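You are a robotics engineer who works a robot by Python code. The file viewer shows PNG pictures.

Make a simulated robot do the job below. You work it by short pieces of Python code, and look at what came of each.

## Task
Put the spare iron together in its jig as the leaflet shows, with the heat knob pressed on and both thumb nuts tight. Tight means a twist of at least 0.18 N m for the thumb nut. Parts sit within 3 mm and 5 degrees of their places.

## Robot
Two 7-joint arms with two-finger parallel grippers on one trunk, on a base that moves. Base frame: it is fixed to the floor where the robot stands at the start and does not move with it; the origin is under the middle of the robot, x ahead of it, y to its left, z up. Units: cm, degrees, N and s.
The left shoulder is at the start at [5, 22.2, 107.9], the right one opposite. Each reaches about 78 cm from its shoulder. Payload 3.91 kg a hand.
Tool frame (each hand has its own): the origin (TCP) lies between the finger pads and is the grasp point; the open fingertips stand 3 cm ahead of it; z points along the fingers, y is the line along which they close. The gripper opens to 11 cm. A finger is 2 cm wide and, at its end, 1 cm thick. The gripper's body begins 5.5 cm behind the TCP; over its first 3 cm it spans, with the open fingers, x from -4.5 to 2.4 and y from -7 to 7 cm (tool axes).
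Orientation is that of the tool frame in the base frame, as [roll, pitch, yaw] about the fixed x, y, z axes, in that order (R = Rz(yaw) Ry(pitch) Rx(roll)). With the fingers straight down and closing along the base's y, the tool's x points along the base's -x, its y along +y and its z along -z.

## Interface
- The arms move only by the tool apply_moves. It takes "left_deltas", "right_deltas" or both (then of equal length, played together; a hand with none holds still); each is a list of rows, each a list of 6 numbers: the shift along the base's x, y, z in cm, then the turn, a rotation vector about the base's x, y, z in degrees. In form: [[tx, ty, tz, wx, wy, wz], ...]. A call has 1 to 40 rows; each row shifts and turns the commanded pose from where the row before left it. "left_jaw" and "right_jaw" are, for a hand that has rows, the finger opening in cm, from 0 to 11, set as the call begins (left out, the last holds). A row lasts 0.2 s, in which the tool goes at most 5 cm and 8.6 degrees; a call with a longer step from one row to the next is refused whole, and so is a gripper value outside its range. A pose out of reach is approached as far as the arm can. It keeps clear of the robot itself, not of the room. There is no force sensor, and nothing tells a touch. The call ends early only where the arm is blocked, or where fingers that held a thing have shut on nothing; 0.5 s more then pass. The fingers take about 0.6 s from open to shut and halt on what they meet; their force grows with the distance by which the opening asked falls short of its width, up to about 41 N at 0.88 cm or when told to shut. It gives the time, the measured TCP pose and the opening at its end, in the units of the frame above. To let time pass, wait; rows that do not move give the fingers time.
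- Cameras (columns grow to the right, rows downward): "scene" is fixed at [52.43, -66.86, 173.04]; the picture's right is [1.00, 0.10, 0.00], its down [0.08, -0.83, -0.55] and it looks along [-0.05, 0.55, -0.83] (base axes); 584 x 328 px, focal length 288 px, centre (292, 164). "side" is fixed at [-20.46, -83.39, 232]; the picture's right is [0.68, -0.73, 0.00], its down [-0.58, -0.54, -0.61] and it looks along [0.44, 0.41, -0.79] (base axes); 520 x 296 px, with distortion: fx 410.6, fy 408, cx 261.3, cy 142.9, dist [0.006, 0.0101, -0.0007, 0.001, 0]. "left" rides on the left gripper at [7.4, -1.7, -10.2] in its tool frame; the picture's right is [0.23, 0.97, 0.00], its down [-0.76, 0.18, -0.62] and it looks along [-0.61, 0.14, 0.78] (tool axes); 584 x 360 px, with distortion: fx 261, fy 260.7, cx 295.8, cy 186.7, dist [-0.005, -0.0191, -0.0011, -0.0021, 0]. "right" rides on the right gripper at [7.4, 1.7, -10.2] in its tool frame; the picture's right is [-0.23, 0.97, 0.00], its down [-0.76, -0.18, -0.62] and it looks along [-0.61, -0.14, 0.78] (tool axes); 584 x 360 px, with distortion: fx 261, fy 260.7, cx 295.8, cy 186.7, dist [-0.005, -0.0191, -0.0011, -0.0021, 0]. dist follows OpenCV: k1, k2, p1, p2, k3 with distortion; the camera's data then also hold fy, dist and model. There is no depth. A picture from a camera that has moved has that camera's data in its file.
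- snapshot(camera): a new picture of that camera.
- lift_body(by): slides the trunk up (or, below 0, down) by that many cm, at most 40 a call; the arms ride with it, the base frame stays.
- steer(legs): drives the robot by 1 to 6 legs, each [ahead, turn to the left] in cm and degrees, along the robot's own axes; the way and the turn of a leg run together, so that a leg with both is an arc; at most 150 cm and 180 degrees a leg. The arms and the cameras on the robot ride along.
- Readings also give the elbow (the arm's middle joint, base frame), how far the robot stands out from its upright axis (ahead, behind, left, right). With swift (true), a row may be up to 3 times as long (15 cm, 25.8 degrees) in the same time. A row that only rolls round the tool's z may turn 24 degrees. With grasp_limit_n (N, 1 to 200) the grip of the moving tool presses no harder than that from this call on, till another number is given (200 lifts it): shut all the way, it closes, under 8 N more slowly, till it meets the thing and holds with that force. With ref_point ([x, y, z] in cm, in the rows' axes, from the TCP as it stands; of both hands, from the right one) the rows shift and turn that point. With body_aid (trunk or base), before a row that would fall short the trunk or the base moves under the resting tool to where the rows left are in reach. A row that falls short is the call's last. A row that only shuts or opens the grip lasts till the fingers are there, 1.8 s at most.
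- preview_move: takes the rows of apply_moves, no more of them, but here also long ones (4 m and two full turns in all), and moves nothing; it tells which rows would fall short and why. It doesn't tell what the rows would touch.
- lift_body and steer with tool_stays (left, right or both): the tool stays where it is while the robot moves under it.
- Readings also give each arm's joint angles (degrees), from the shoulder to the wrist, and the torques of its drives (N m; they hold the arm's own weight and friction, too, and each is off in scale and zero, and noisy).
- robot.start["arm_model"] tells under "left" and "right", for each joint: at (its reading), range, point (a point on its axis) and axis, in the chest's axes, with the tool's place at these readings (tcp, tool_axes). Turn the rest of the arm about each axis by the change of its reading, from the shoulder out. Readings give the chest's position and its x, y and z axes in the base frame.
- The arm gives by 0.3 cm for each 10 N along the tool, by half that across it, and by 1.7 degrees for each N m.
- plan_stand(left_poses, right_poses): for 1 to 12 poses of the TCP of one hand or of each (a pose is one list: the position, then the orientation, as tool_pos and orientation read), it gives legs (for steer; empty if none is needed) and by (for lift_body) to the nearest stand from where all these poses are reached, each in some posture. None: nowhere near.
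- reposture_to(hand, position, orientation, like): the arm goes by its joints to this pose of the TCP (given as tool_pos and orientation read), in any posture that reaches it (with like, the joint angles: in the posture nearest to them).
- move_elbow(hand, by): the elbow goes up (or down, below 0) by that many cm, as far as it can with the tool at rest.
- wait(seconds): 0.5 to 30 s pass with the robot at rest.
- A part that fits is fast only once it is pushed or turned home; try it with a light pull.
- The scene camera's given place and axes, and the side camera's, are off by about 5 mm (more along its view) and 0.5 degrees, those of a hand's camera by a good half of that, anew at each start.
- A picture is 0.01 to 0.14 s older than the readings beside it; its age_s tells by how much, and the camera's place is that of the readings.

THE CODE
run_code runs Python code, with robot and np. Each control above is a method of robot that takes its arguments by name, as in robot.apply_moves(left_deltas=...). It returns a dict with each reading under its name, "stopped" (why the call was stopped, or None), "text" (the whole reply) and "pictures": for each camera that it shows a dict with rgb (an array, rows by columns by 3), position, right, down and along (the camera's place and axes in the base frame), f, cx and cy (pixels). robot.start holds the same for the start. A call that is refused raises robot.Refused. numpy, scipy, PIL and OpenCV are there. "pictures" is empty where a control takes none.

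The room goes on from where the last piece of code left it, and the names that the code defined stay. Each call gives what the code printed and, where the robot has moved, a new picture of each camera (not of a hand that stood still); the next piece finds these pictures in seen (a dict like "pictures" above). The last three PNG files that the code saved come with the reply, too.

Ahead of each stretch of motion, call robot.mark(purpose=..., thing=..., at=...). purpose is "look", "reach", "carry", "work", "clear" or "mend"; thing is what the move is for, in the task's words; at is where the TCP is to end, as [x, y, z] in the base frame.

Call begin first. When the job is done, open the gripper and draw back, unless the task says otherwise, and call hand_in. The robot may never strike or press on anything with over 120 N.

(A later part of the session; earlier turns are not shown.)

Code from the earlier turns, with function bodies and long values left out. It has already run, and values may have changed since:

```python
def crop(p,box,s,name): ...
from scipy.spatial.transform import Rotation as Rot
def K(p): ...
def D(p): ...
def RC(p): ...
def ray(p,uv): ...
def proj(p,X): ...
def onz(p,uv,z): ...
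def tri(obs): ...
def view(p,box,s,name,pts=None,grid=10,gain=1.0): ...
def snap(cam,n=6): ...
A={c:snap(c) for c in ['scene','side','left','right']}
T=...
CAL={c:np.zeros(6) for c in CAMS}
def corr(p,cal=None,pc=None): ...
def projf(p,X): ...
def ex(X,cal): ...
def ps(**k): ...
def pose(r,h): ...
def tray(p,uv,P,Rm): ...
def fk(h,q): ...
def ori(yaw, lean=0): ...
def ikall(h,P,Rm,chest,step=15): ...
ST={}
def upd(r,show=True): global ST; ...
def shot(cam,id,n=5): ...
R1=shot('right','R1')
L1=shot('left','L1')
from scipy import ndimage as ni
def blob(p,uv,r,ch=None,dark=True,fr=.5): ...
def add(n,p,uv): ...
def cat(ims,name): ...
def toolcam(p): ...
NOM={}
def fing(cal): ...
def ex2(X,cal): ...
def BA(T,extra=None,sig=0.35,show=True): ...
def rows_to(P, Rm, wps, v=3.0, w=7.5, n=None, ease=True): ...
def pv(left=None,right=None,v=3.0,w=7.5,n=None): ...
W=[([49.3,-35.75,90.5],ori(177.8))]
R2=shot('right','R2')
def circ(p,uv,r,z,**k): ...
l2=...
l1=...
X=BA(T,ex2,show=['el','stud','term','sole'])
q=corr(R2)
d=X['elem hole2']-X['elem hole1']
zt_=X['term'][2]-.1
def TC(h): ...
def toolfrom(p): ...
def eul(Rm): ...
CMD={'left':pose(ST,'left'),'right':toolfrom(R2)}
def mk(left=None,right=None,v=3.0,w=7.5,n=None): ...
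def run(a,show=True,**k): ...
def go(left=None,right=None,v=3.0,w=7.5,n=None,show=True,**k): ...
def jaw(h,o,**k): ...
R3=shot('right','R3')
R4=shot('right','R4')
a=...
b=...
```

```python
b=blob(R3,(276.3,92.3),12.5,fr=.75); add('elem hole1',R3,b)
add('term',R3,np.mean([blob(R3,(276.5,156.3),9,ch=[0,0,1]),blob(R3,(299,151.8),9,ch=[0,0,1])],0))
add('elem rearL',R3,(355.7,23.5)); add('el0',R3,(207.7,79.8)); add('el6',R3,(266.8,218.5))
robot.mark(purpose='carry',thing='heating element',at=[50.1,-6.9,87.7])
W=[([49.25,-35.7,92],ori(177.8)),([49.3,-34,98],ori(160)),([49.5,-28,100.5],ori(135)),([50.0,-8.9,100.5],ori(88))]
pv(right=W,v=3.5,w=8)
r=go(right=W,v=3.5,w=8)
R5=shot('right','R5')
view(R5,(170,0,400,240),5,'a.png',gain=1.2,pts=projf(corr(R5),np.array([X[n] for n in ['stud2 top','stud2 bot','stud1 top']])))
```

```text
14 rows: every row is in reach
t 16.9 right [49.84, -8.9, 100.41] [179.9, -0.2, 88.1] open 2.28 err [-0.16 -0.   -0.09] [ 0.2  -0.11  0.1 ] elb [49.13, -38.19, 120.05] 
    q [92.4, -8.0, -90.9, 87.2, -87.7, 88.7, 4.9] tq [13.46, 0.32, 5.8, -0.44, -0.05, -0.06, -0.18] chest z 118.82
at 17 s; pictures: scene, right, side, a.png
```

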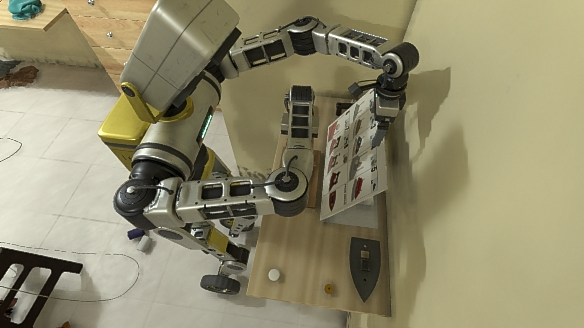

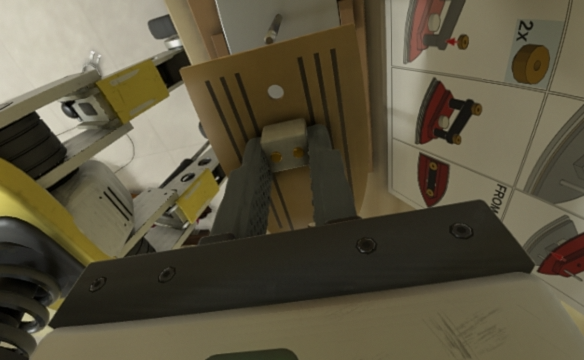

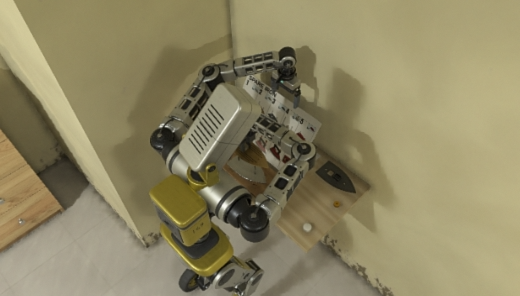

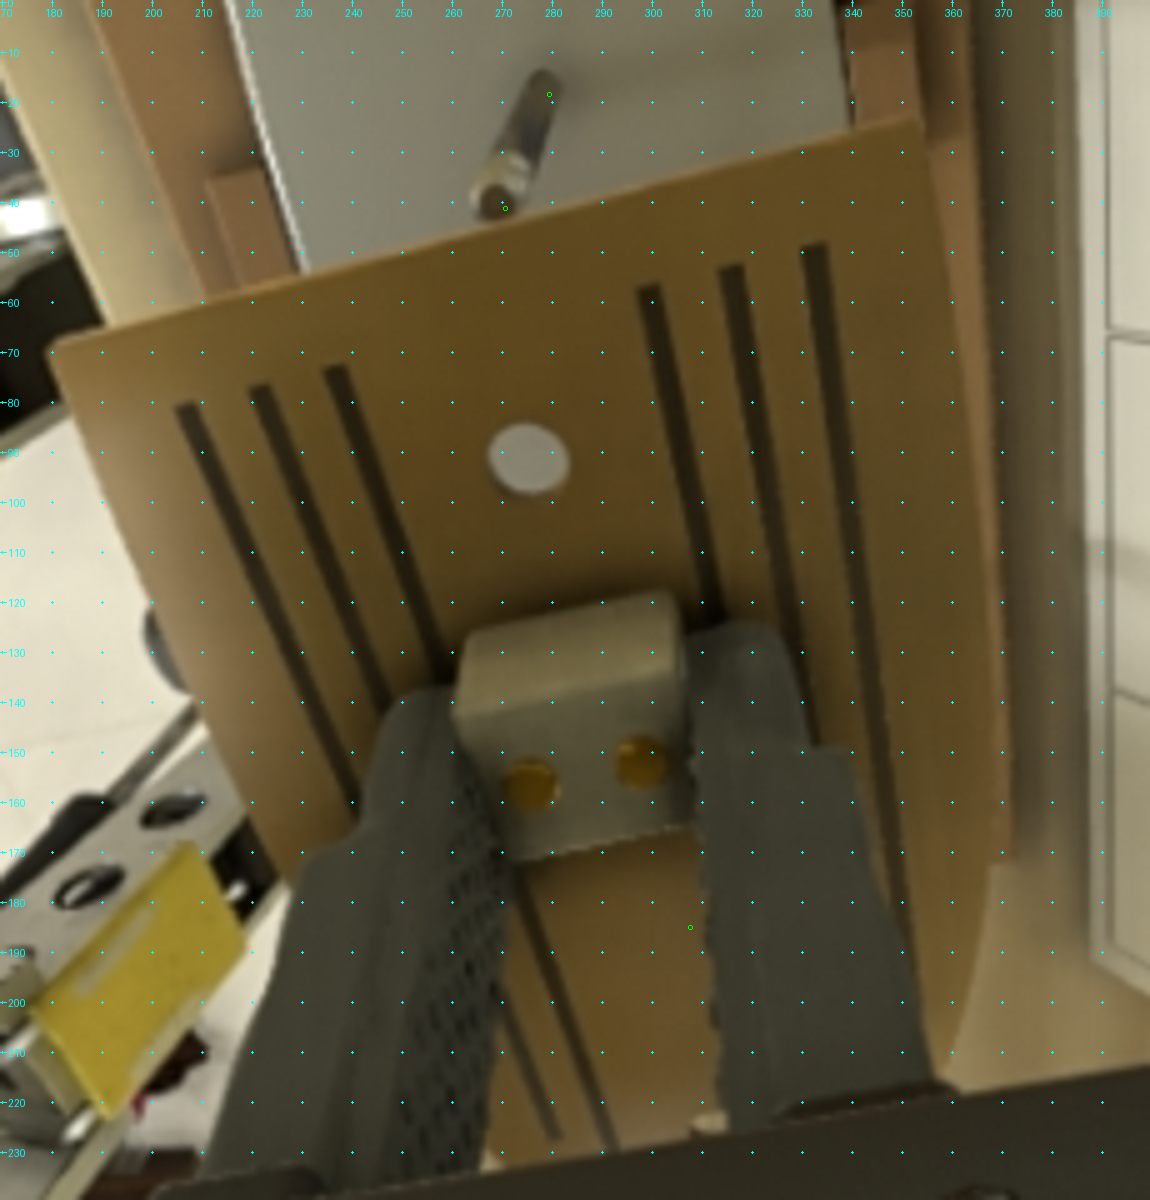

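```python
view(R5,(250,0,300,50),18,'a.png',gain=1.5,grid=5)
add('stud2 top',R5,(268.5,39.9)); add('stud2 bot',R5,(278.4,16.8)); add('leaf br',R5,(387.6,191.5))
X=BA(T,ex2,show=['elem h','stud','term','sole'])
def intool(h,uv,z): return onz(TC(h),uv,z)
P3,Rm3=toolfrom(R3); h1=Rm3.T@(X['elem hole1']-P3); h2=Rm3.T@(X['elem hole2']-P3); print('pre-grip holes in tool',h1,h2)
b=blob(R4,(275,92.3),12.5,fr=.75); H1=intool('right',b,h1[2]); print(b,H1)
# yaw of heating lines in tool frame
def linefit(p,h,a,b,z,hw=5):
    g=np.asarray(p['rgb'],float).mean(2); pts=[]
    for t in np.linspace(0,1,25):
        u,v=np.array(a)*(1-t)+np.array(b)*t; us=u+np.linspace(-hw,hw,41); w=ni.map_coordinates(g,[np.full(41,v),us],order=1)
        bg=np.linspace(w[:3].mean(),w[-3:].mean(),41); k=np.clip(bg-w,0,None)**2; pts.append(intool(h,((us*k).sum()/k.sum(),v),z))
    return np.array(pts)
for p,du in((R3,1.3),(R5,0)):
    a=linefit(p,'right',(237.5+du,77),(254+du,124),h1[2]); b=linefit(p,'right',(283.5+du,203),(291+du,225),h1[2],4)
    c=linefit(p,'right',(332.7+du,52),(341+du,135),h1[2])
    print(a.mean(0),b.mean(0),np.degrees(np.polyfit(np.r_[a,b][:,0],np.r_[a,b][:,1],1)[0]),np.degrees(np.polyfit(c[:,0],c[:,1],1)[0]))
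P5,Rm5=toolfrom(R5); print(P5,eul(Rm5))
d=X['stud2 top']-X['stud1 top']; print(np.degrees(np.arctan2(d[1],d[0])),np.linalg.norm(d))
```

```text
scene [ 0.4  -0.61  0.45  0.12  0.28 -0.32] [0.3  0.26 0.18 0.14 0.17 0.12]
side [-0.21 -0.36 -0.1   0.38  0.15 -0.14] [0.41 0.47 0.35 0.15 0.13 0.11]
left [0.04 0.01 0.1  0.12 0.18 0.06] [0.06 0.07 0.1  0.17 0.14 0.09]
right [ 0.33 -0.07  0.04 -0.3   0.27  0.09] [0.05 0.05 0.08 0.1  0.1  0.08]
R5 [ 0.03  0.01  0.01 -0.03  0.03 -0.03]
L1 [ 0.01 -0.04  0.    0.01  0.03  0.04]
left0 [-0.02  0.01  0.01  0.01 -0.02 -0.03]
elem hole1 [ 46.26 -35.5   82.4 ] +- [0.06 0.05 0.14] res [0.3, 0.7, 0.2, 0.1, 0.1]
elem hole2 [ 56.63 -35.9   82.42] +- [0.08 0.06 0.13] res [0.1, 0.2, 0.2, 0.1, 0.1]
term [ 48.84 -35.58  84.39] +- [0.07 0.05 0.13] res [0.1, 0.1, 0.1, 0.3, 0.1, 0.2]
stud1 top [ 49.79 -14.25  94.43] +- [0.06 0.06 0.1 ] res [0.5, 0.5, 0.3]
stud2 top [50.17 -3.89 94.44] +- [0.06 0.06 0.1 ] res [0.3, 0.3, 0.2]
stud1 bot [ 49.81 -14.23  83.82] +- [0.06 0.06 0.11] res [0.2, 0.6, 0.2]
stud2 bot [50.2  -3.87 83.81] +- [0.06 0.06 0.11] res [0.3, 0.4, 0.1, 0.4]
sole tip [ 49.62 -21.08  83.82] +- [0.06 0.06 0.11] res [0.5, 0.2, 0.2, 0.1]
pre-grip holes in tool [2.9791524  0.07822196 3.46553855] [-7.40046009  0.0770925   3.44972461]
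(np.float64(274.99), np.float64(92.57)) [2.99251095 0.0210638  3.46553855]
[ 2.89310127 -1.5073726   3.46553855] [-5.72946681 -1.51863617  3.46553855] 0.07830696836475101 2.5754789225904955
[ 2.90884358 -1.57494751  3.46553855] [-5.71708953 -1.57083613  3.46553855] -0.02590661567574191 -0.06118571542175105
[ 49.9053852   -8.93003621 100.45932947] [ 1.7997e+02 -1.3000e-01  8.8090e+01]
87.93882704941875 10.370092917153878
at 17 s; pictures: a.png
```

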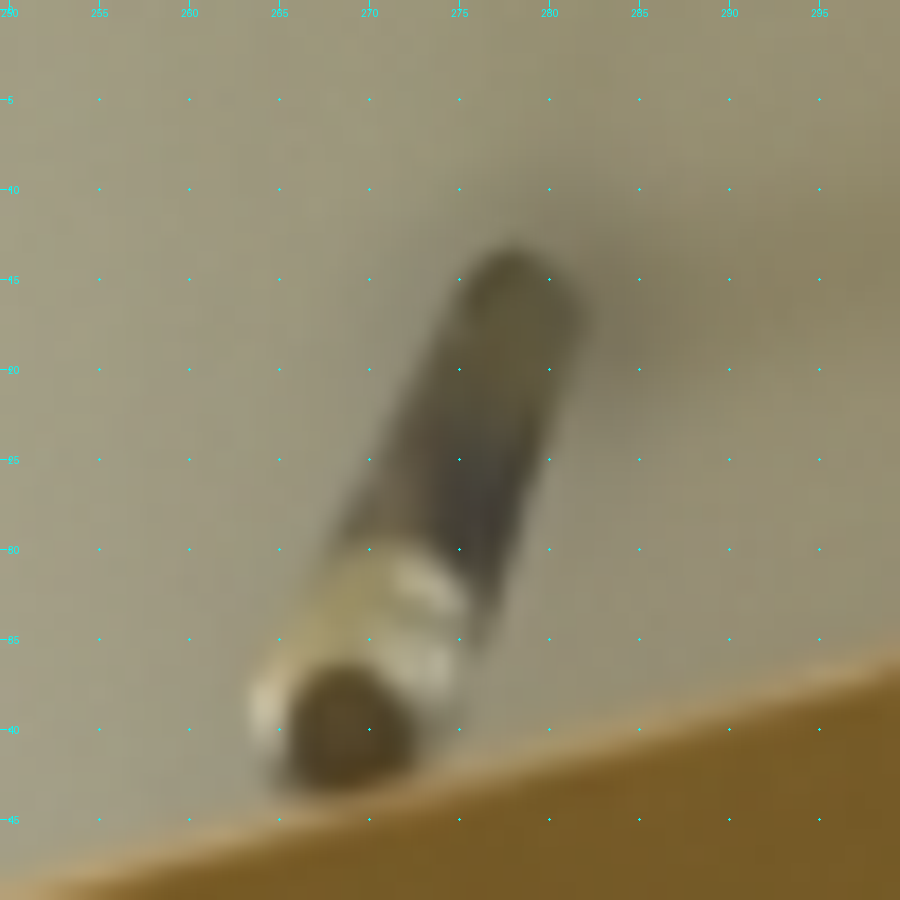

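```python
CMD['right']=(P5,Rm5)
r=go(right=[([50.06,-6.87,98.8],ori(88))],v=2)
R6=shot('right','R6')
pts=projf(corr(R6),np.array([X[n] for n in ['stud2 top','stud1 top']]))
ax=projf(TC('right'),np.array([[2.99,.015,3.47+dz] for dz in (0,.45,.9,1.35)]))
a=view(R6,(255,70,295,110),18,'a.png',gain=1.5,grid=5,pts=ax); b=view(R6,(290,205,330,245),18,'a.png',gain=1.5,grid=5,pts=pts); cat([a,b],'a.png'); print(pts,ax)
```

```text
t 17.7 right [50.06, -6.98, 98.64] [-180.0, 0.0, 87.7] open 2.28 err [ 0.   -0.11 -0.16] [ 0.   0.  -0.3] elb [48.52, -35.91, 119.06] 
    q [90.6, -12.1, -92.6, 81.6, -89.0, 87.3, 3.7] tq [12.71, -0.58, 5.87, -0.4, 0.11, 0.05, -0.07] chest z 118.82
[[274.62408674  86.386334  ]
 [311.2824034  217.2601416 ]] [[274.89543836  92.6141484 ]
 [275.3763763   89.68960171]
 [275.83352228  86.90992614]
 [276.26859686  84.26467405]]
at 18 s; pictures: scene, right, side, a.png
```

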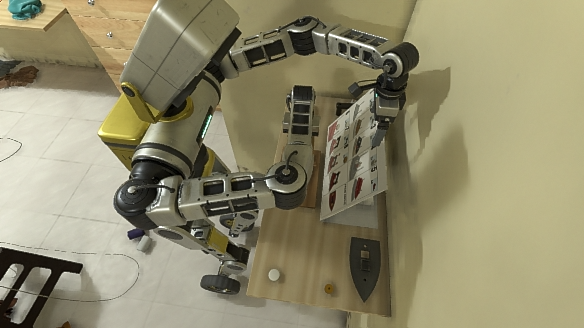

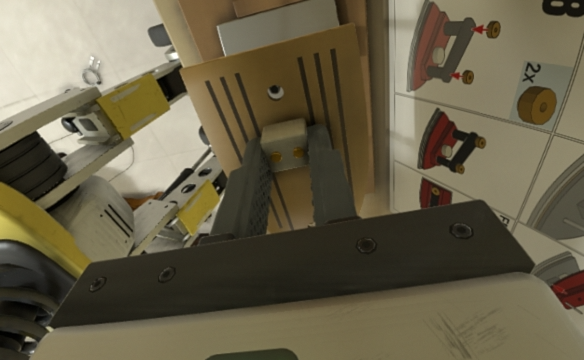

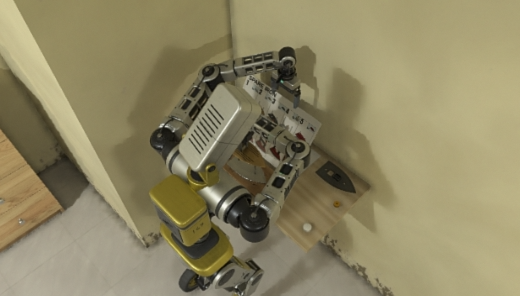

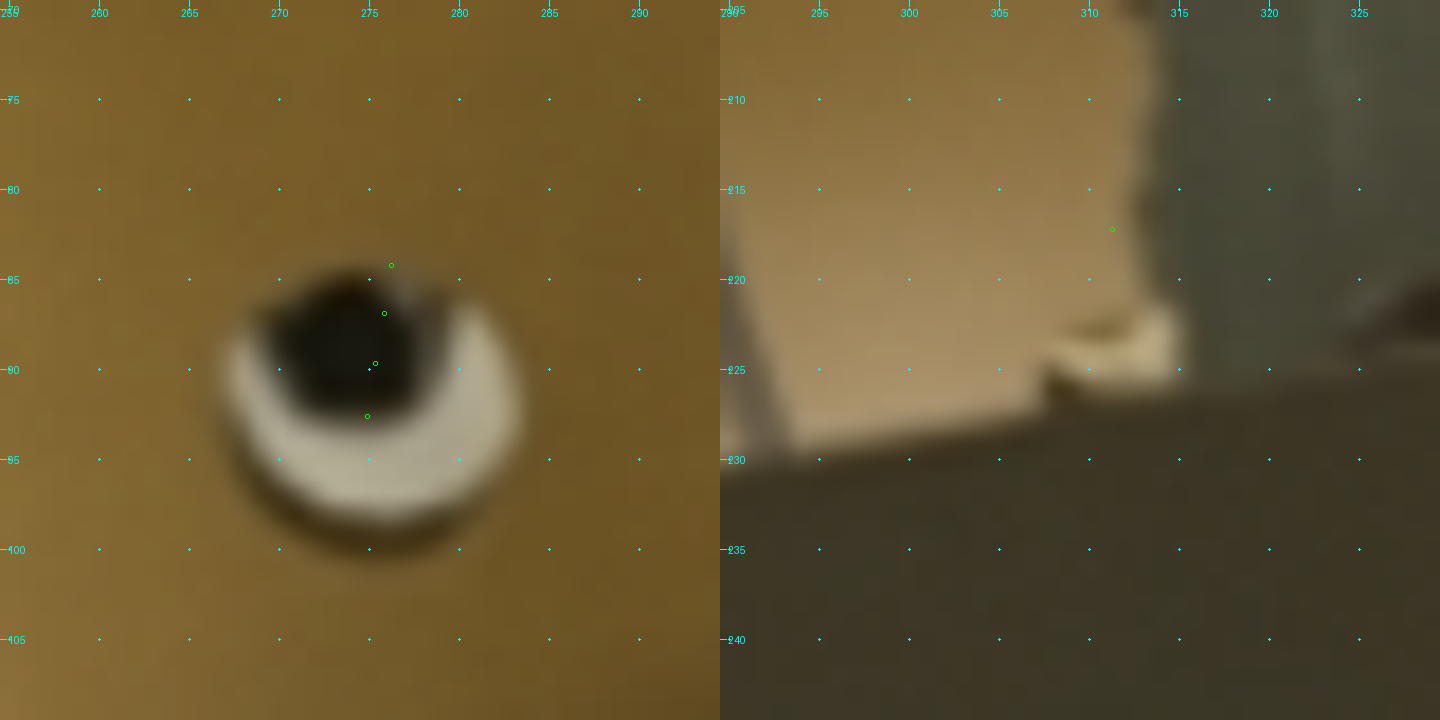

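```python
add('stud2 top',R6,(273.8,88.9))
r=go(right=[([49.98,-6.87,98.65],ori(88.1)),([49.98,-6.87,97.3],ori(88.1))],v=.4)
R7=shot('right','R7')
pts=projf(corr(R7),np.array([X[n] for n in ['stud2 top','stud1 top']]))
a=view(R6,(190,20,400,240),4,'a.png',gain=1.3); b=view(R7,(190,20,400,240),4,'a.png',gain=1.3,pts=pts); cat([a,b],'a.png')
```

```text
t 19.1 right [49.92, -6.94, 97.23] [-180.0, 0.0, 87.6] open 2.28 err [-0.06 -0.07 -0.07] [ 0.   0.  -0.5] elb [48.9, -35.72, 117.95] 
    q [89.3, -12.4, -94.0, 81.4, -90.1, 86.0, 3.9] tq [12.9, 0.08, 5.76, 0.31, -0.03, -0.01, -0.07] chest z 118.82
at 19 s; pictures: scene, right, side, a.png
```

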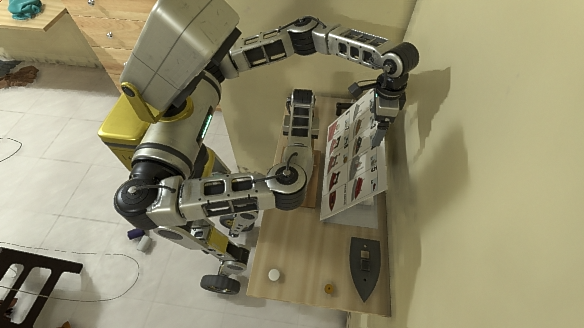

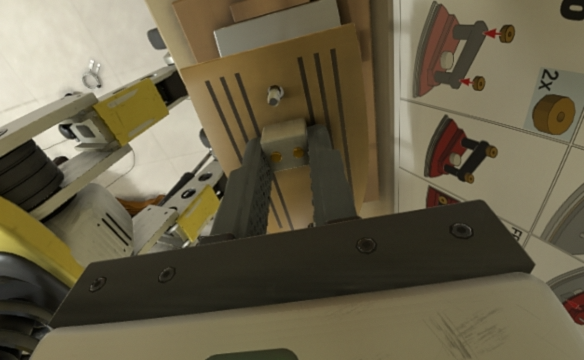

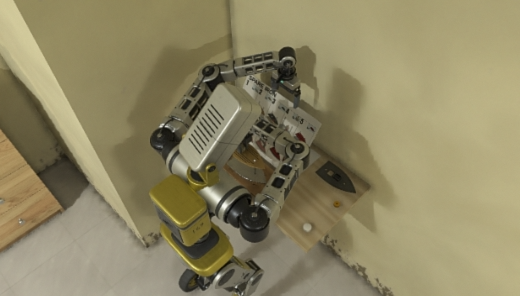

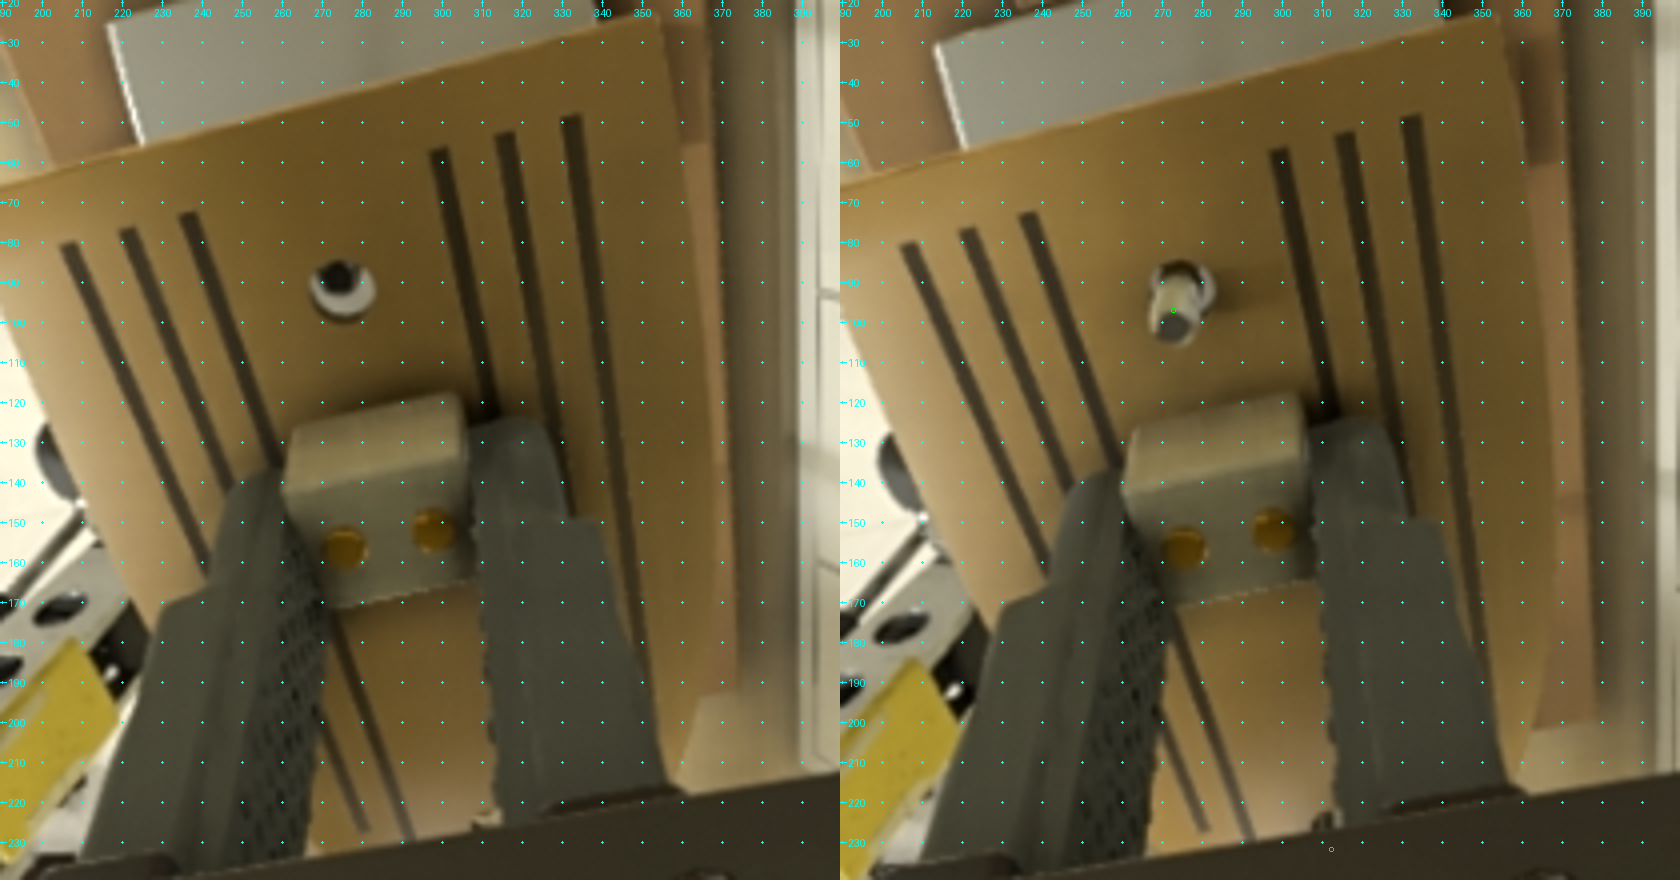

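```python
add('stud2 top',R7,(272.3,101.6))
r=go(right=[([49.95,-6.87,87.7],ori(88.25))],v=1.5)
R8=shot('right','R8')
a=view(R7,(170,10,400,240),3.6,'a.png',gain=1.3); b=view(R8,(170,10,400,240),3.6,'a.png',gain=1.3); cat([a,b],'a.png')
```

```text
t 21.2 right [50.12, -6.89, 87.67] [179.9, 0.0, 88.2] open 2.28 err [ 0.17 -0.02 -0.03] [-0.   -0.1  -0.05] elb [48.27, -35.01, 113.6] 
    q [79.9, -13.8, -103.3, 76.6, -97.3, 77.3, 2.0] tq [13.07, -1.24, 5.24, 1.01, 0.02, 0.02, -0.07] chest z 118.82
at 21 s; pictures: scene, right, side, a.png
```

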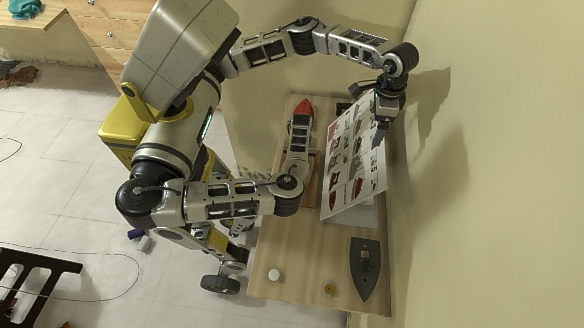

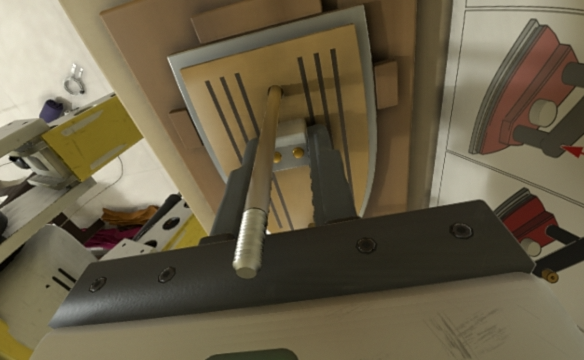

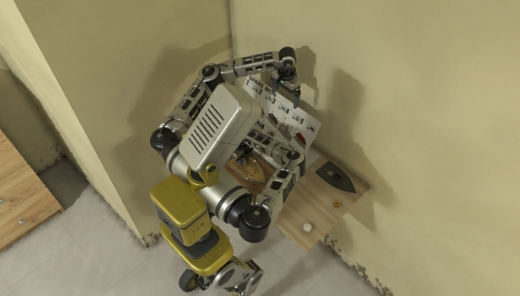

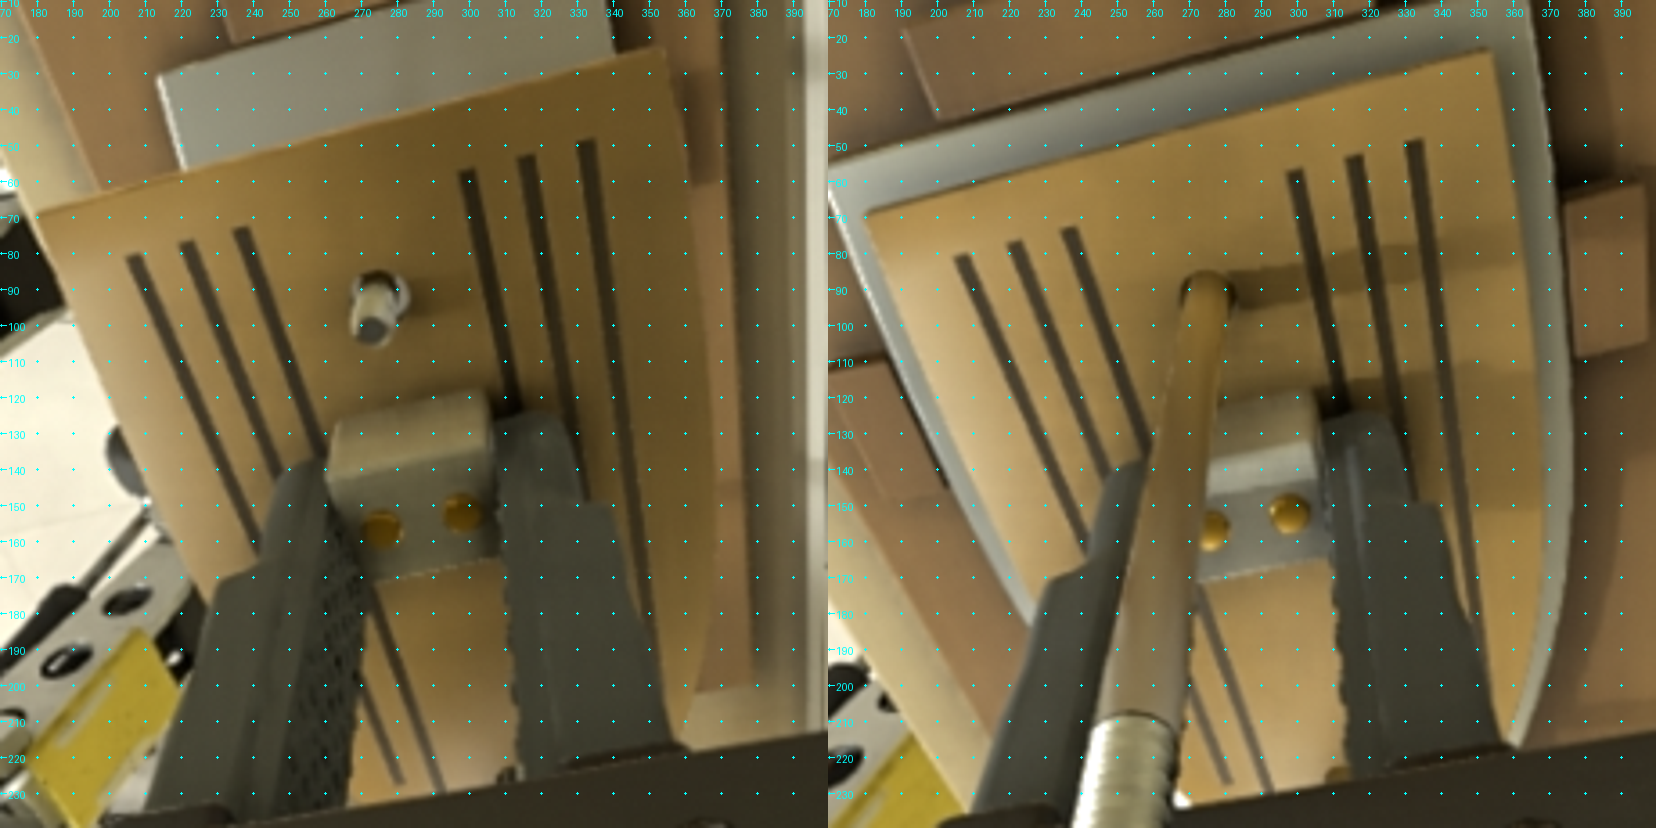

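```python
a=view(R8,(155,40,195,80),12,'a.png',gain=1.2,grid=5); b=view(R8,(345,0,385,40),12,'a.png',gain=1.2,grid=5); c=view(R8,(220,200,280,290),8,'a.png',gain=1.2,grid=5); cat([a,b,c],'a.png')
add('sole cA',R6,(216.3,25.8)); add('sole cA',R7,(213.1,30.5)); add('sole cA',R8,(166.8,56.5)); add('sole cA',A['scene'],(287.7,151.2))
add('sole cB',R8,(364.5,5.3)); add('sole cB',R1,(537,47)); add('sole cB',A['scene'],(313.5,153.7)); add('sole cB',A['right'],(391.3,163.5)); add('sole cB',A['left'],(203.3,27))
add('stud2 top',R8,(245,272))
T['stud2 top']=[o for o in T['stud2 top'] if o[0]['id'] not in('scene0','right0')]
T['stud1 top0']=T.pop('stud1 top'); X['stud1 top0']=X['stud1 top']
LEVEL=[('elem tip','elem rearL'),('elem tip','elem rearR'),('table corner','table far'),('plate tip','plate c1'),('plate c2','plate c1'),('plate h1','plate c1'),('plate h2','plate c1'),('cover h1','cover h2'),('cover h1','cover h3'),('cover tip','cover c'),('leaf bl','leaf br'),('leaf tl','leaf tr'),('stud1 top','stud2 top'),('stud1 bot','stud2 bot'),('stud1 bot','sole tip'),('sole cA','sole tip'),('sole cB','sole tip'),('elem hole1','elem tip'),('elem hole2','elem tip')]
PLUMB=[('stud1 top0','stud1 bot'),('stud1 top','stud1 bot'),('stud2 top','stud2 bot')]
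def ex2(X,cal):
    r=[(X[a][2]-X[b][2])/.04 for a,b in LEVEL if a in X and b in X]
    for a,b in PLUMB:
        if a in X and b in X: r+=list((X[a]-X[b])[:2]/.03)
    return r+fing(cal)
X=BA(T,ex2,show=['elem h','stud','term','sole'])
P8,Rm8=toolfrom(R8); P3,Rm3=toolfrom(R3); print(P8,eul(Rm8),'elem top now',P8[2]-(P3[2]-X['elem hole1'][2]))
```

```text
scene [ 0.4  -0.65  0.42  0.1   0.28 -0.27] [0.3  0.26 0.18 0.14 0.17 0.12]
side [-0.26 -0.37 -0.05  0.38  0.17 -0.11] [0.42 0.47 0.35 0.15 0.13 0.11]
left [0.05 0.01 0.12 0.12 0.14 0.04] [0.06 0.07 0.09 0.16 0.14 0.09]
right [ 0.31 -0.06  0.05 -0.24  0.27  0.09] [0.05 0.05 0.08 0.1  0.09 0.08]
R8 [ 0.    0.02  0.04 -0.01 -0.01 -0.07]
L1 [ 0.01 -0.05  0.01  0.02  0.02  0.07]
left0 [-0.04  0.02 -0.   -0.   -0.03 -0.07]
elem hole1 [ 46.25 -35.52  82.39] +- [0.05 0.05 0.12] res [0.2, 0.7, 0.2, 0.1, 0.1]
elem hole2 [ 56.63 -35.93  82.39] +- [0.07 0.05 0.11] res [0.2, 0.2, 0.2, 0.1, 0.1]
term [ 48.82 -35.59  84.39] +- [0.07 0.05 0.13] res [0.1, 0.1, 0.1, 0.4, 0.1, 0.2]
stud2 top [50.15 -3.85 94.88] +- [0.04 0.05 0.09] res [0.1, 0.1, 0.2, 0.1]
stud1 bot [ 49.8  -14.25  83.81] +- [0.05 0.05 0.1 ] res [0.2, 0.6, 0.3]
stud2 bot [50.17 -3.87 83.8 ] +- [0.05 0.05 0.1 ] res [0.4, 0.3, 0.3, 0.0]
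sole tip [ 49.61 -21.09  83.79] +- [0.05 0.05 0.1 ] res [0.5, 0.1, 0.2, 0.1]
sole cA [45.43 -0.94 83.78] +- [0.06 0.05 0.1 ] res [0.3, 0.2, 0.1, 0.6]
sole cB [55.14 -1.3  83.79] +- [0.05 0.05 0.1 ] res [0.2, 0.2, 0.4, 0.5, 0.4]
stud1 top0 [ 49.79 -14.28  94.44] +- [0.05 0.05 0.11] res [0.5, 0.6, 0.3]
[50.07085145 -6.84534869 87.8183553 ] [-1.7998e+02  1.3000e-01  8.8250e+01] elem top now 84.33743072992883
at 21 s; pictures: a.png
```

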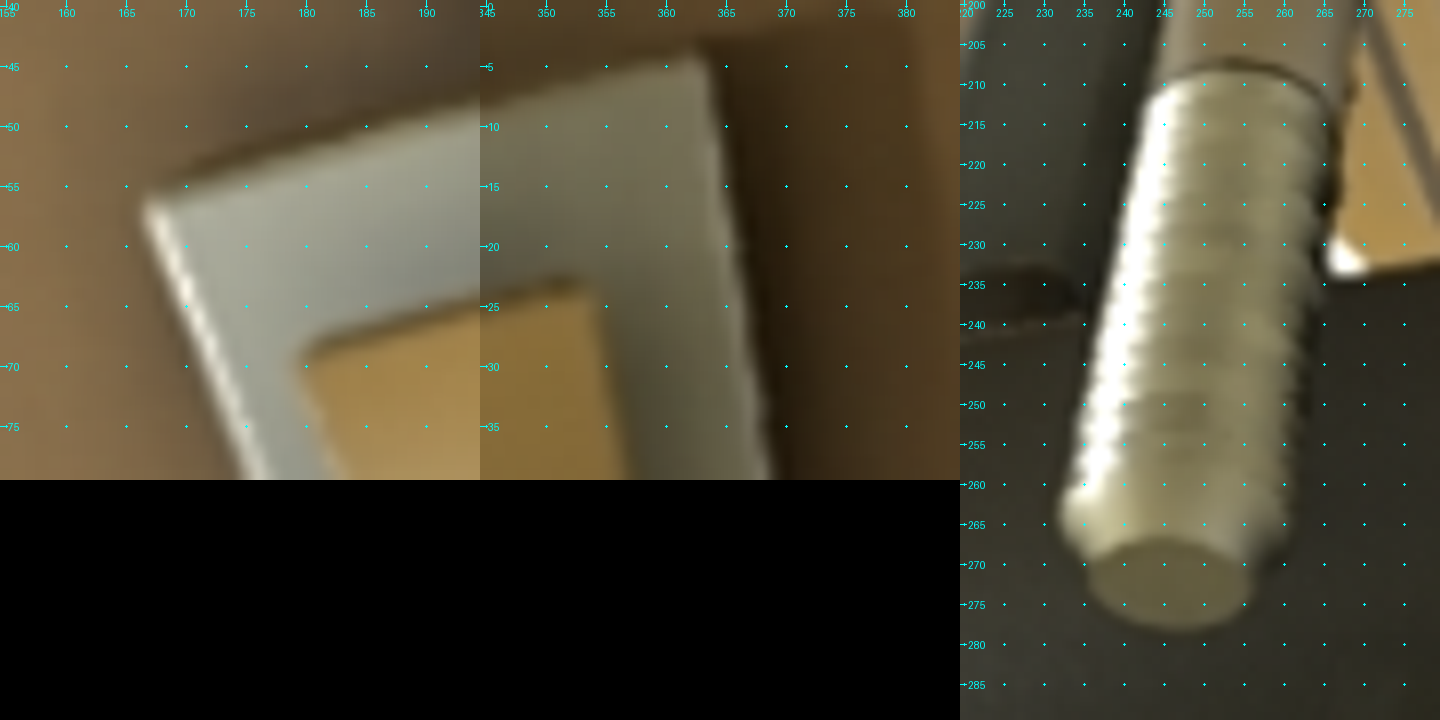

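```python
add('stud2 top',R8,(245.7,272.5)); add('sole cB',R8,(363.2,3.7))
r=go(right=[([49.95,-6.87,87.47],None)],v=1.5)
robot.mark(purpose='clear',thing='heating element',at=[50,-7,100])
r=jaw('right',5.5)
r=go(right=[([50,-7.1,100.3],None)],v=3.5)
R9=shot('right','R9')
view(R9,(190,20,400,240),5,'a.png',gain=1.2,pts=projf(corr(R9),np.array([X['stud2 top'],[49.79,-14.26,94.88],X['sole cA'],X['sole tip']])))
```

```text
t 21.6 right [50.13, -6.88, 87.67] [179.9, 0.0, 88.2] open 2.28 err [ 0.18 -0.01  0.2 ] [-0.   -0.1  -0.05] elb [48.13, -35.01, 113.4] 
    q [79.8, -13.9, -103.3, 76.4, -97.2, 77.3, 1.8] tq [11.6, -2.22, 4.56, 0.2, -0.01, -0.27, -0.12] chest z 118.83
t 22.1 right [49.94, -7.01, 87.42] [180.0, 0.1, 88.1] open 5.47 err [-0.01 -0.14 -0.05] [-0.1   0.   -0.15] elb [48.07, -35.25, 113.04] 
    q [79.6, -13.9, -103.6, 76.4, -97.5, 77.0, 2.0] tq [12.41, -1.73, 5.52, 0.98, 0.0, -0.05, -0.06] chest z 118.81
t 23.5 right [49.92, -7.26, 100.41] [179.9, 0.0, 88.2] open 5.47 err [-0.08 -0.16  0.11] [-0.   -0.1  -0.05] elb [48.94, -36.14, 120.08] 
    q [92.6, -11.4, -91.1, 82.5, -87.3, 88.7, 3.5] tq [12.97, 0.3, 5.86, -0.49, 0.05, 0.08, -0.15] chest z 118.82
at 24 s; pictures: scene, right, side, a.png
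```

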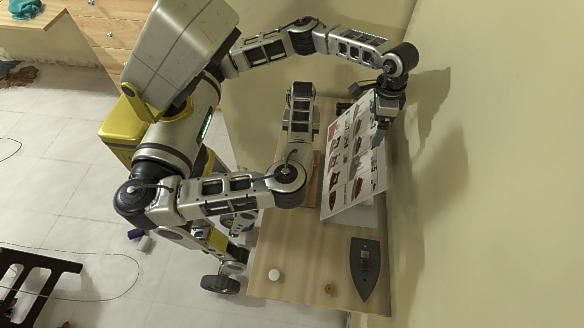

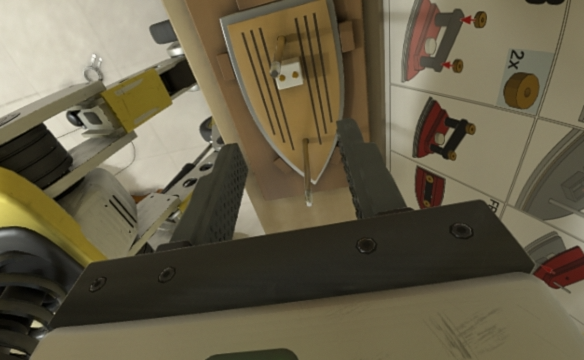

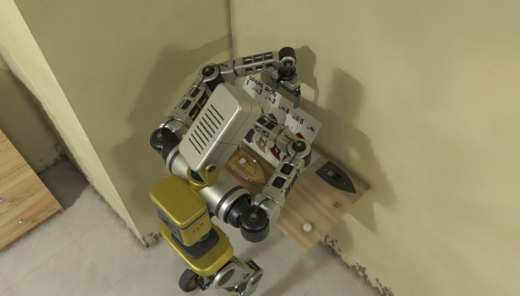

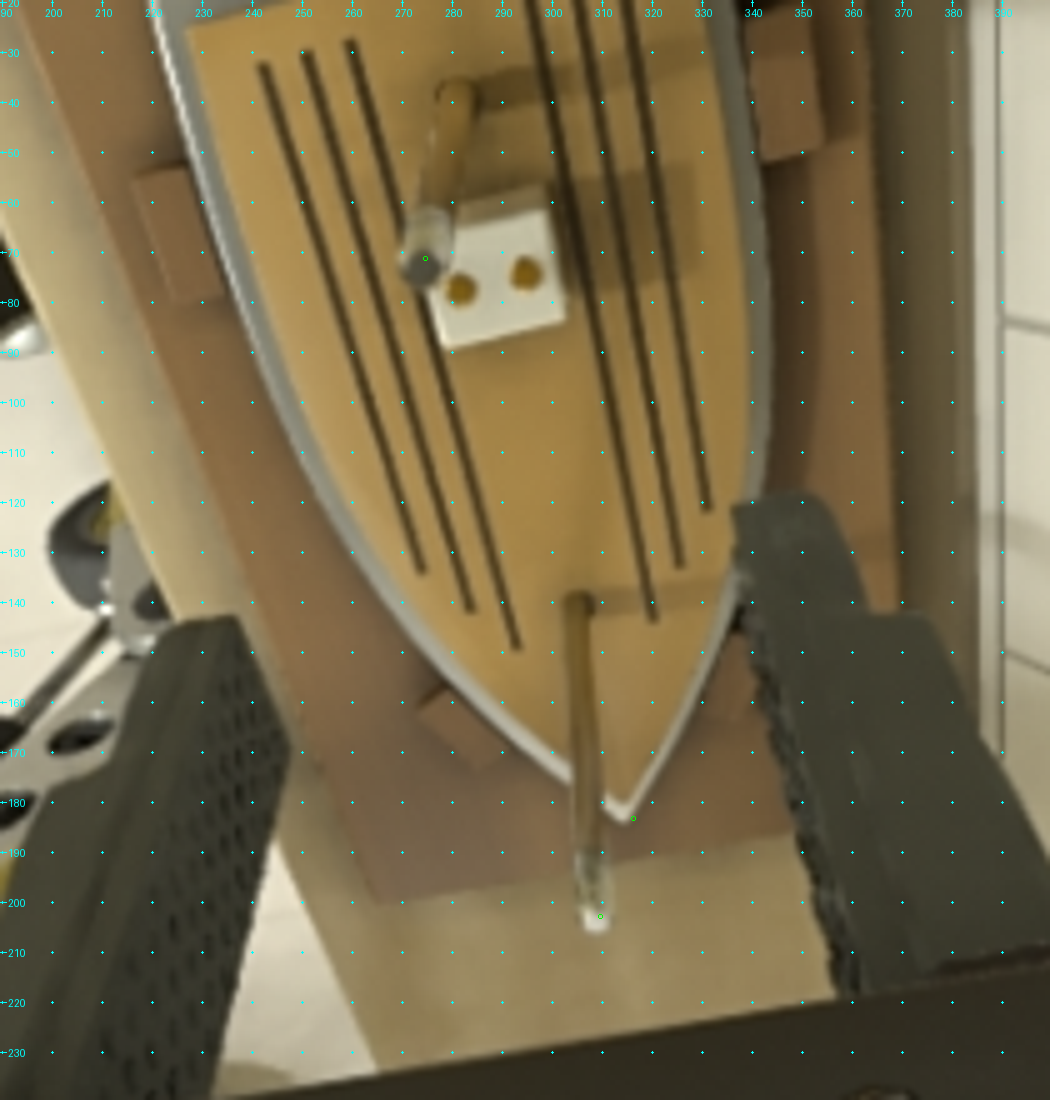

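```python
add('stud2 top',R9,(274,73.3)); add('stud1 top',R9,(308.7,203.6)); add('stud1 top',R1,(499.6,46.8)); X['stud1 top']=np.array([49.79,-14.26,94.88])
add('sole tip',R9,(314.5,184.3)); add('stud1 bot',R9,(305.3,140.3)); T['stud1 bot'].pop()
robot.mark(purpose='reach',thing='pressure plate',at=[73.3,-40.2,85.7])
W=[([52,-28,100.3],ori(88)),([56,-37.5,99],ori(87.5)),([64,-41,96],ori(87)),([73.3,-40.4,90.5],ori(86.6))]
pv(right=W,v=4)
r=go(right=W,v=4)
R10=shot('right','R10')
view(R10,(170,0,420,240),5,'a.png',gain=1.6,pts=projf(corr(R10),np.array([X[n] for n in X if n.startswith('plate')])))
```

```text
14 rows: every row is in reach
t 26.8 right [73.17, -40.43, 90.75] [-179.9, -0.1, 86.7] open 5.47 err [-0.13 -0.03  0.25] [0.11 0.09 0.1 ] elb [47.59, -52.7, 115.03] 
    q [81.6, 21.0, -93.8, 52.3, -91.9, 79.8, -57.2] tq [18.23, 0.39, 4.3, 0.34, -0.03, -0.05, -0.03] chest z 119.22
at 27 s; pictures: scene, right, side, a.png
```

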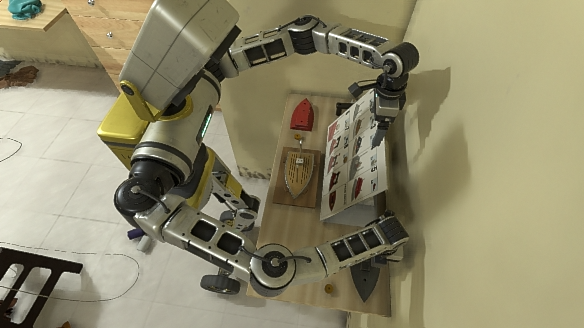

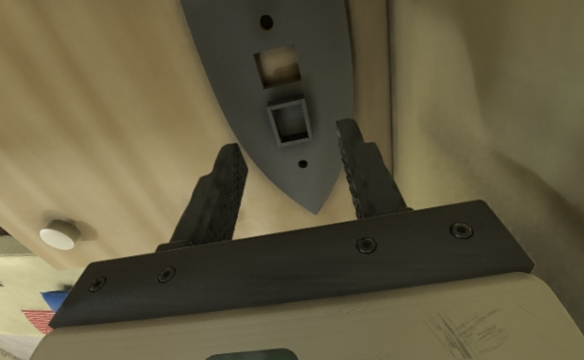

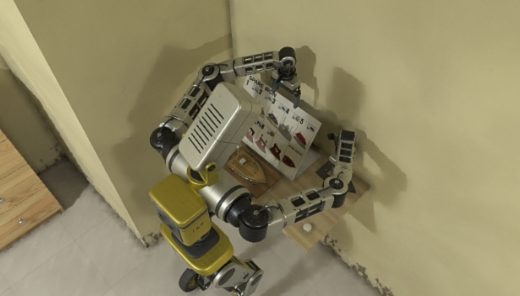

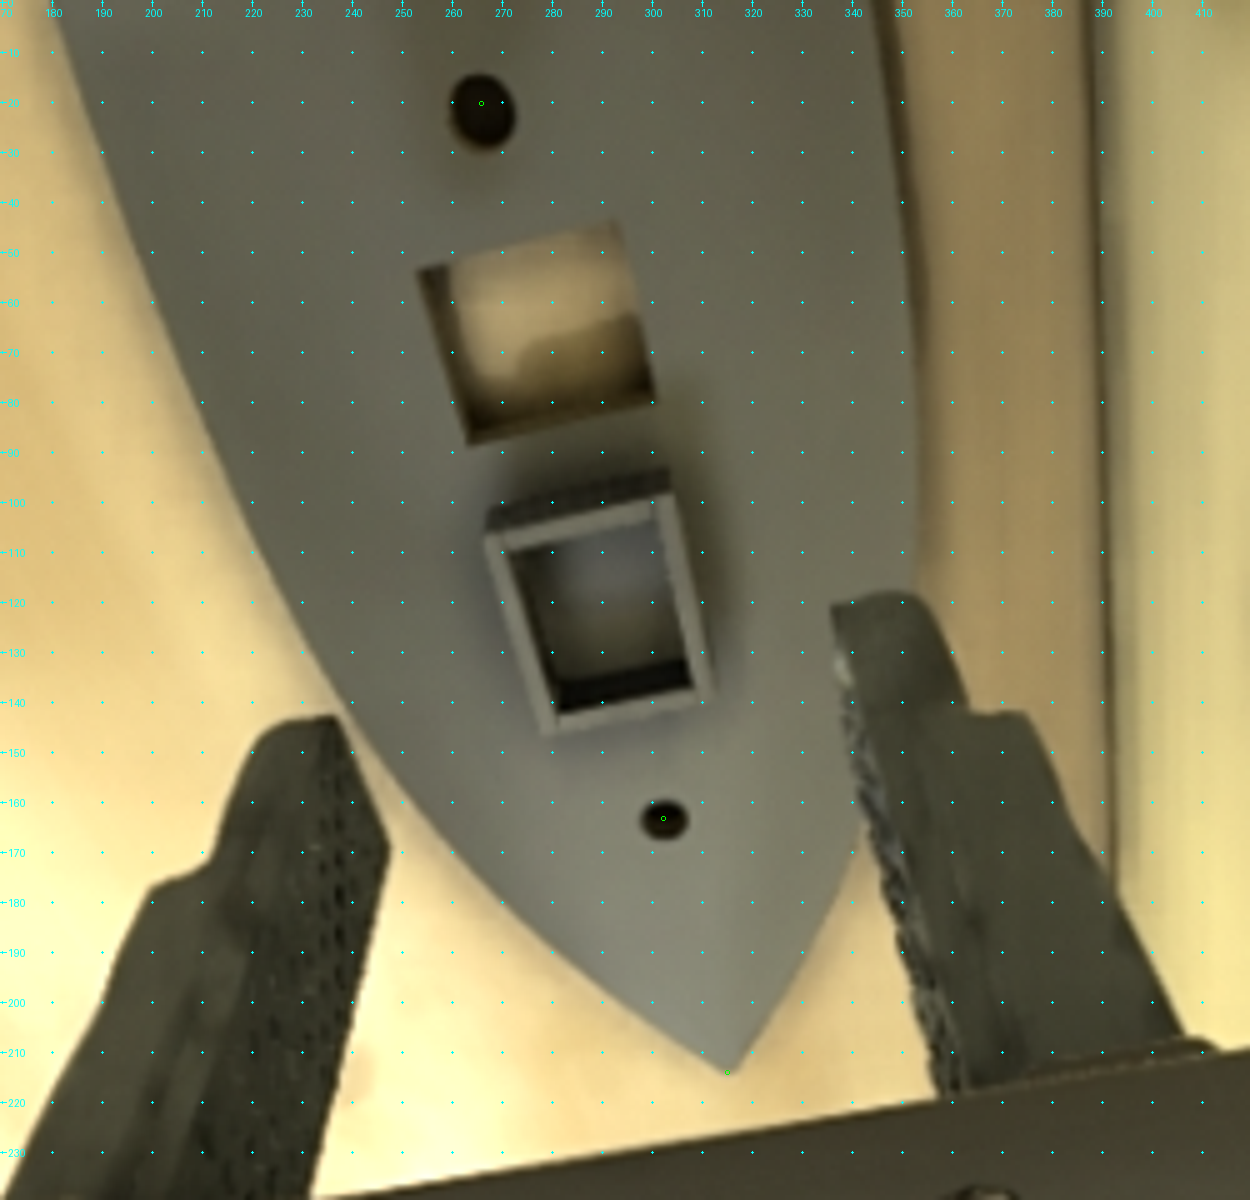

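```python
add('plate h1',R10,blob(R10,(266.2,22),12)); add('plate h2',R10,blob(R10,(302.4,163.5),8)); add('plate tip',R10,(315.3,215))
add('knob',R10,(56.5,238.5)); T['knob'].pop()
# rim outer corners: rear -x, rear +x, front +x, front -x
add('rim a',R10,(266.3,106.5)); add('rim a',L1,(88.7,15.2)); add('rim a',R1,(315,185.3))
add('rim d',R10,(278,146.7)); add('rim d',L1,(65.3,10.7)); add('rim d',R1,(300,186.8))
add('rim c',R10,(312.5,139.2)); add('rim c',L1,(68.7,31))
LEVEL+=[('rim a','rim d'),('rim c','rim d')]
X=BA(T,ex2,show=['plate','rim','stud','sole'])
q=corr(R10); d=X['plate h1']-X['plate h2']; yawp=np.degrees(np.arctan2(d[1],d[0])); print(yawp,np.linalg.norm(d))
Mp=Rot.from_euler('z',-yawp,degrees=True).as_matrix(); zr=X['rim a'][2]
for uv in [(266.3,106.5),(303.7,97.8),(312.5,139.2),(278,146.7),(270.7,109.8),(300.5,102.7),(308.3,136.8),(280.6,142.8)]: print('rim',(Mp@(onz(q,uv,zr)-X['plate h1'])).round(2))
for uv in [(252.6,53.5),(293.3,43.3),(301.3,79.5),(263,88.7)]: print('win',(Mp@(onz(q,uv,X['plate h1'][2])-X['plate h1'])).round(2))
P_,R_=toolfrom(R10); print(P_,eul(R_))
print('wall',onz(q,(391,20),82),onz(q,(395,170),82))
```

```text
scene [ 0.41 -0.64  0.39  0.11  0.26 -0.28] [0.3  0.26 0.16 0.14 0.17 0.11]
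side [-0.25 -0.35 -0.14  0.38  0.16 -0.12] [0.42 0.47 0.31 0.15 0.13 0.1 ]
left [0.05 0.01 0.12 0.14 0.18 0.05] [0.06 0.07 0.09 0.16 0.13 0.09]
right [ 0.29 -0.05  0.04 -0.2   0.34  0.09] [0.04 0.05 0.07 0.09 0.09 0.08]
L1 [ 0.03 -0.04  0.02  0.02  0.03  0.06]
R10 [-0.03 -0.02  0.01  0.04 -0.02 -0.01]
left0 [-0.03  0.02 -0.01  0.   -0.02 -0.06]
stud2 top [50.15 -3.87 94.89] +- [0.04 0.05 0.08] res [0.1, 0.2, 0.2, 0.0, 0.1]
stud1 bot [ 49.77 -14.25  83.85] +- [0.04 0.05 0.09] res [0.2, 0.6, 0.4]
stud2 bot [50.16 -3.87 83.84] +- [0.04 0.05 0.1 ] res [0.3, 0.4, 0.1, 0.1]
sole tip [ 49.57 -21.08  83.83] +- [0.04 0.04 0.09] res [0.4, 0.1, 0.2, 0.3, 0.6]
plate tip [ 72.6  -51.32  82.51] +- [0.06 0.08 0.11] res [0.2, 0.1, 0.5, 0.9, 0.3]
plate c1 [ 69.2  -32.13  82.53] +- [0.08 0.06 0.11] res [0.2, 0.2, 0.5, 0.0]
plate c2 [ 78.24 -32.64  82.52] +- [0.1  0.08 0.11] res [0.3, 0.2, 0.2]
plate h1 [ 73.58 -34.76  82.55] +- [0.06 0.05 0.11] res [0.3, 0.2, 0.4, 0.1]
plate h2 [ 72.99 -45.12  82.56] +- [0.06 0.06 0.11] res [0.3, 0.5, 0.1, 0.2, 0.1]
sole cA [45.45 -0.96 83.81] +- [0.05 0.05 0.1 ] res [0.3, 0.2, 0.1, 0.6]
sole cB [55.1  -1.24 83.81] +- [0.05 0.05 0.09] res [0.2, 0.5, 0.3, 0.3, 0.1]
stud1 top0 [ 49.76 -14.27  94.47] +- [0.05 0.05 0.1 ] res [0.5, 0.6, 0.2]
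stud1 top [ 49.77 -14.25  94.86] +- [0.04 0.05 0.08] res [0.1, 0.2]
rim a [ 72.02 -39.28  83.67] +- [0.06 0.05 0.12] res [0.2, 0.5, 0.3]
rim d [ 71.8  -42.43  83.67] +- [0.06 0.06 0.12] res [0.1, 0.4, 0.5]
rim c [ 74.42 -42.57  83.67] +- [0.06 0.07 0.12] res [0.3, 0.5]
86.73611244974919 10.377360239862723
rim [-4.6   1.29  1.12]
rim [-4.59 -1.29  1.12]
rim [-7.73 -1.29  1.12]
rim [-7.77  1.35  1.12]
rim [-4.89  1.07  1.12]
rim [-4.86 -1.02  1.12]
rim [-7.47 -1.03  1.12]
rim [-7.49  1.07  1.12]
win [-1.47  1.34  0.  ]
win [-1.48 -1.32  0.  ]
win [-3.73 -1.34  0.  ]
win [-3.74  1.36  0.  ]
[ 73.33113223 -40.47424513  90.6789272 ] [-1.7989e+02 -1.0000e-01  8.6780e+01]
wall [ 80.94194708 -36.81819778  82.        ] [ 80.56628518 -48.44341444  82.        ]
at 27 s; pictures: none, as the robot has not moved
```

```python
CMD['right']=(P_,R_)
r=go(right=[([73.27,-40.15,85.72],ori(86.74))],v=2)
R11=shot('right','R11')
r=jaw('right',0)
R12=shot('right','R12')
pts=projf(corr(R11),np.array([X[n] for n in X if n.startswith('plate') or n.startswith('rim')]))
a=view(R11,(190,10,400,240),4,'a.png',gain=1.8,pts=pts); b=view(R12,(190,10,400,240),4,'a.png',gain=1.8,pts=pts); cat([a,b],'a.png')
```

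```text
t 28.0 right [73.36, -40.08, 85.52] [179.7, 0.3, 86.4] open 5.47 err [ 0.09  0.07 -0.2 ] [-0.32 -0.28 -0.34] elb [47.73, -51.03, 112.43] 
    q [76.7, 17.7, -95.0, 46.5, -93.6, 74.8, -58.5] tq [17.16, -0.05, 3.61, 0.14, 0.09, 0.24, -0.07] chest z 119.22
t 28.9 right [73.36, -40.08, 85.52] [179.7, 0.3, 86.4] open 2.66 err [ 0.09  0.07 -0.2 ] [-0.32 -0.28 -0.34] elb [47.73, -51.03, 112.43] 
    q [76.7, 17.7, -95.0, 46.7, -93.6, 74.8, -58.4] tq [17.47, -0.07, 4.02, -0.17, 0.13, 0.11, -0.19] chest z 119.22
at 29 s; pictures: scene, right, side, a.png
```

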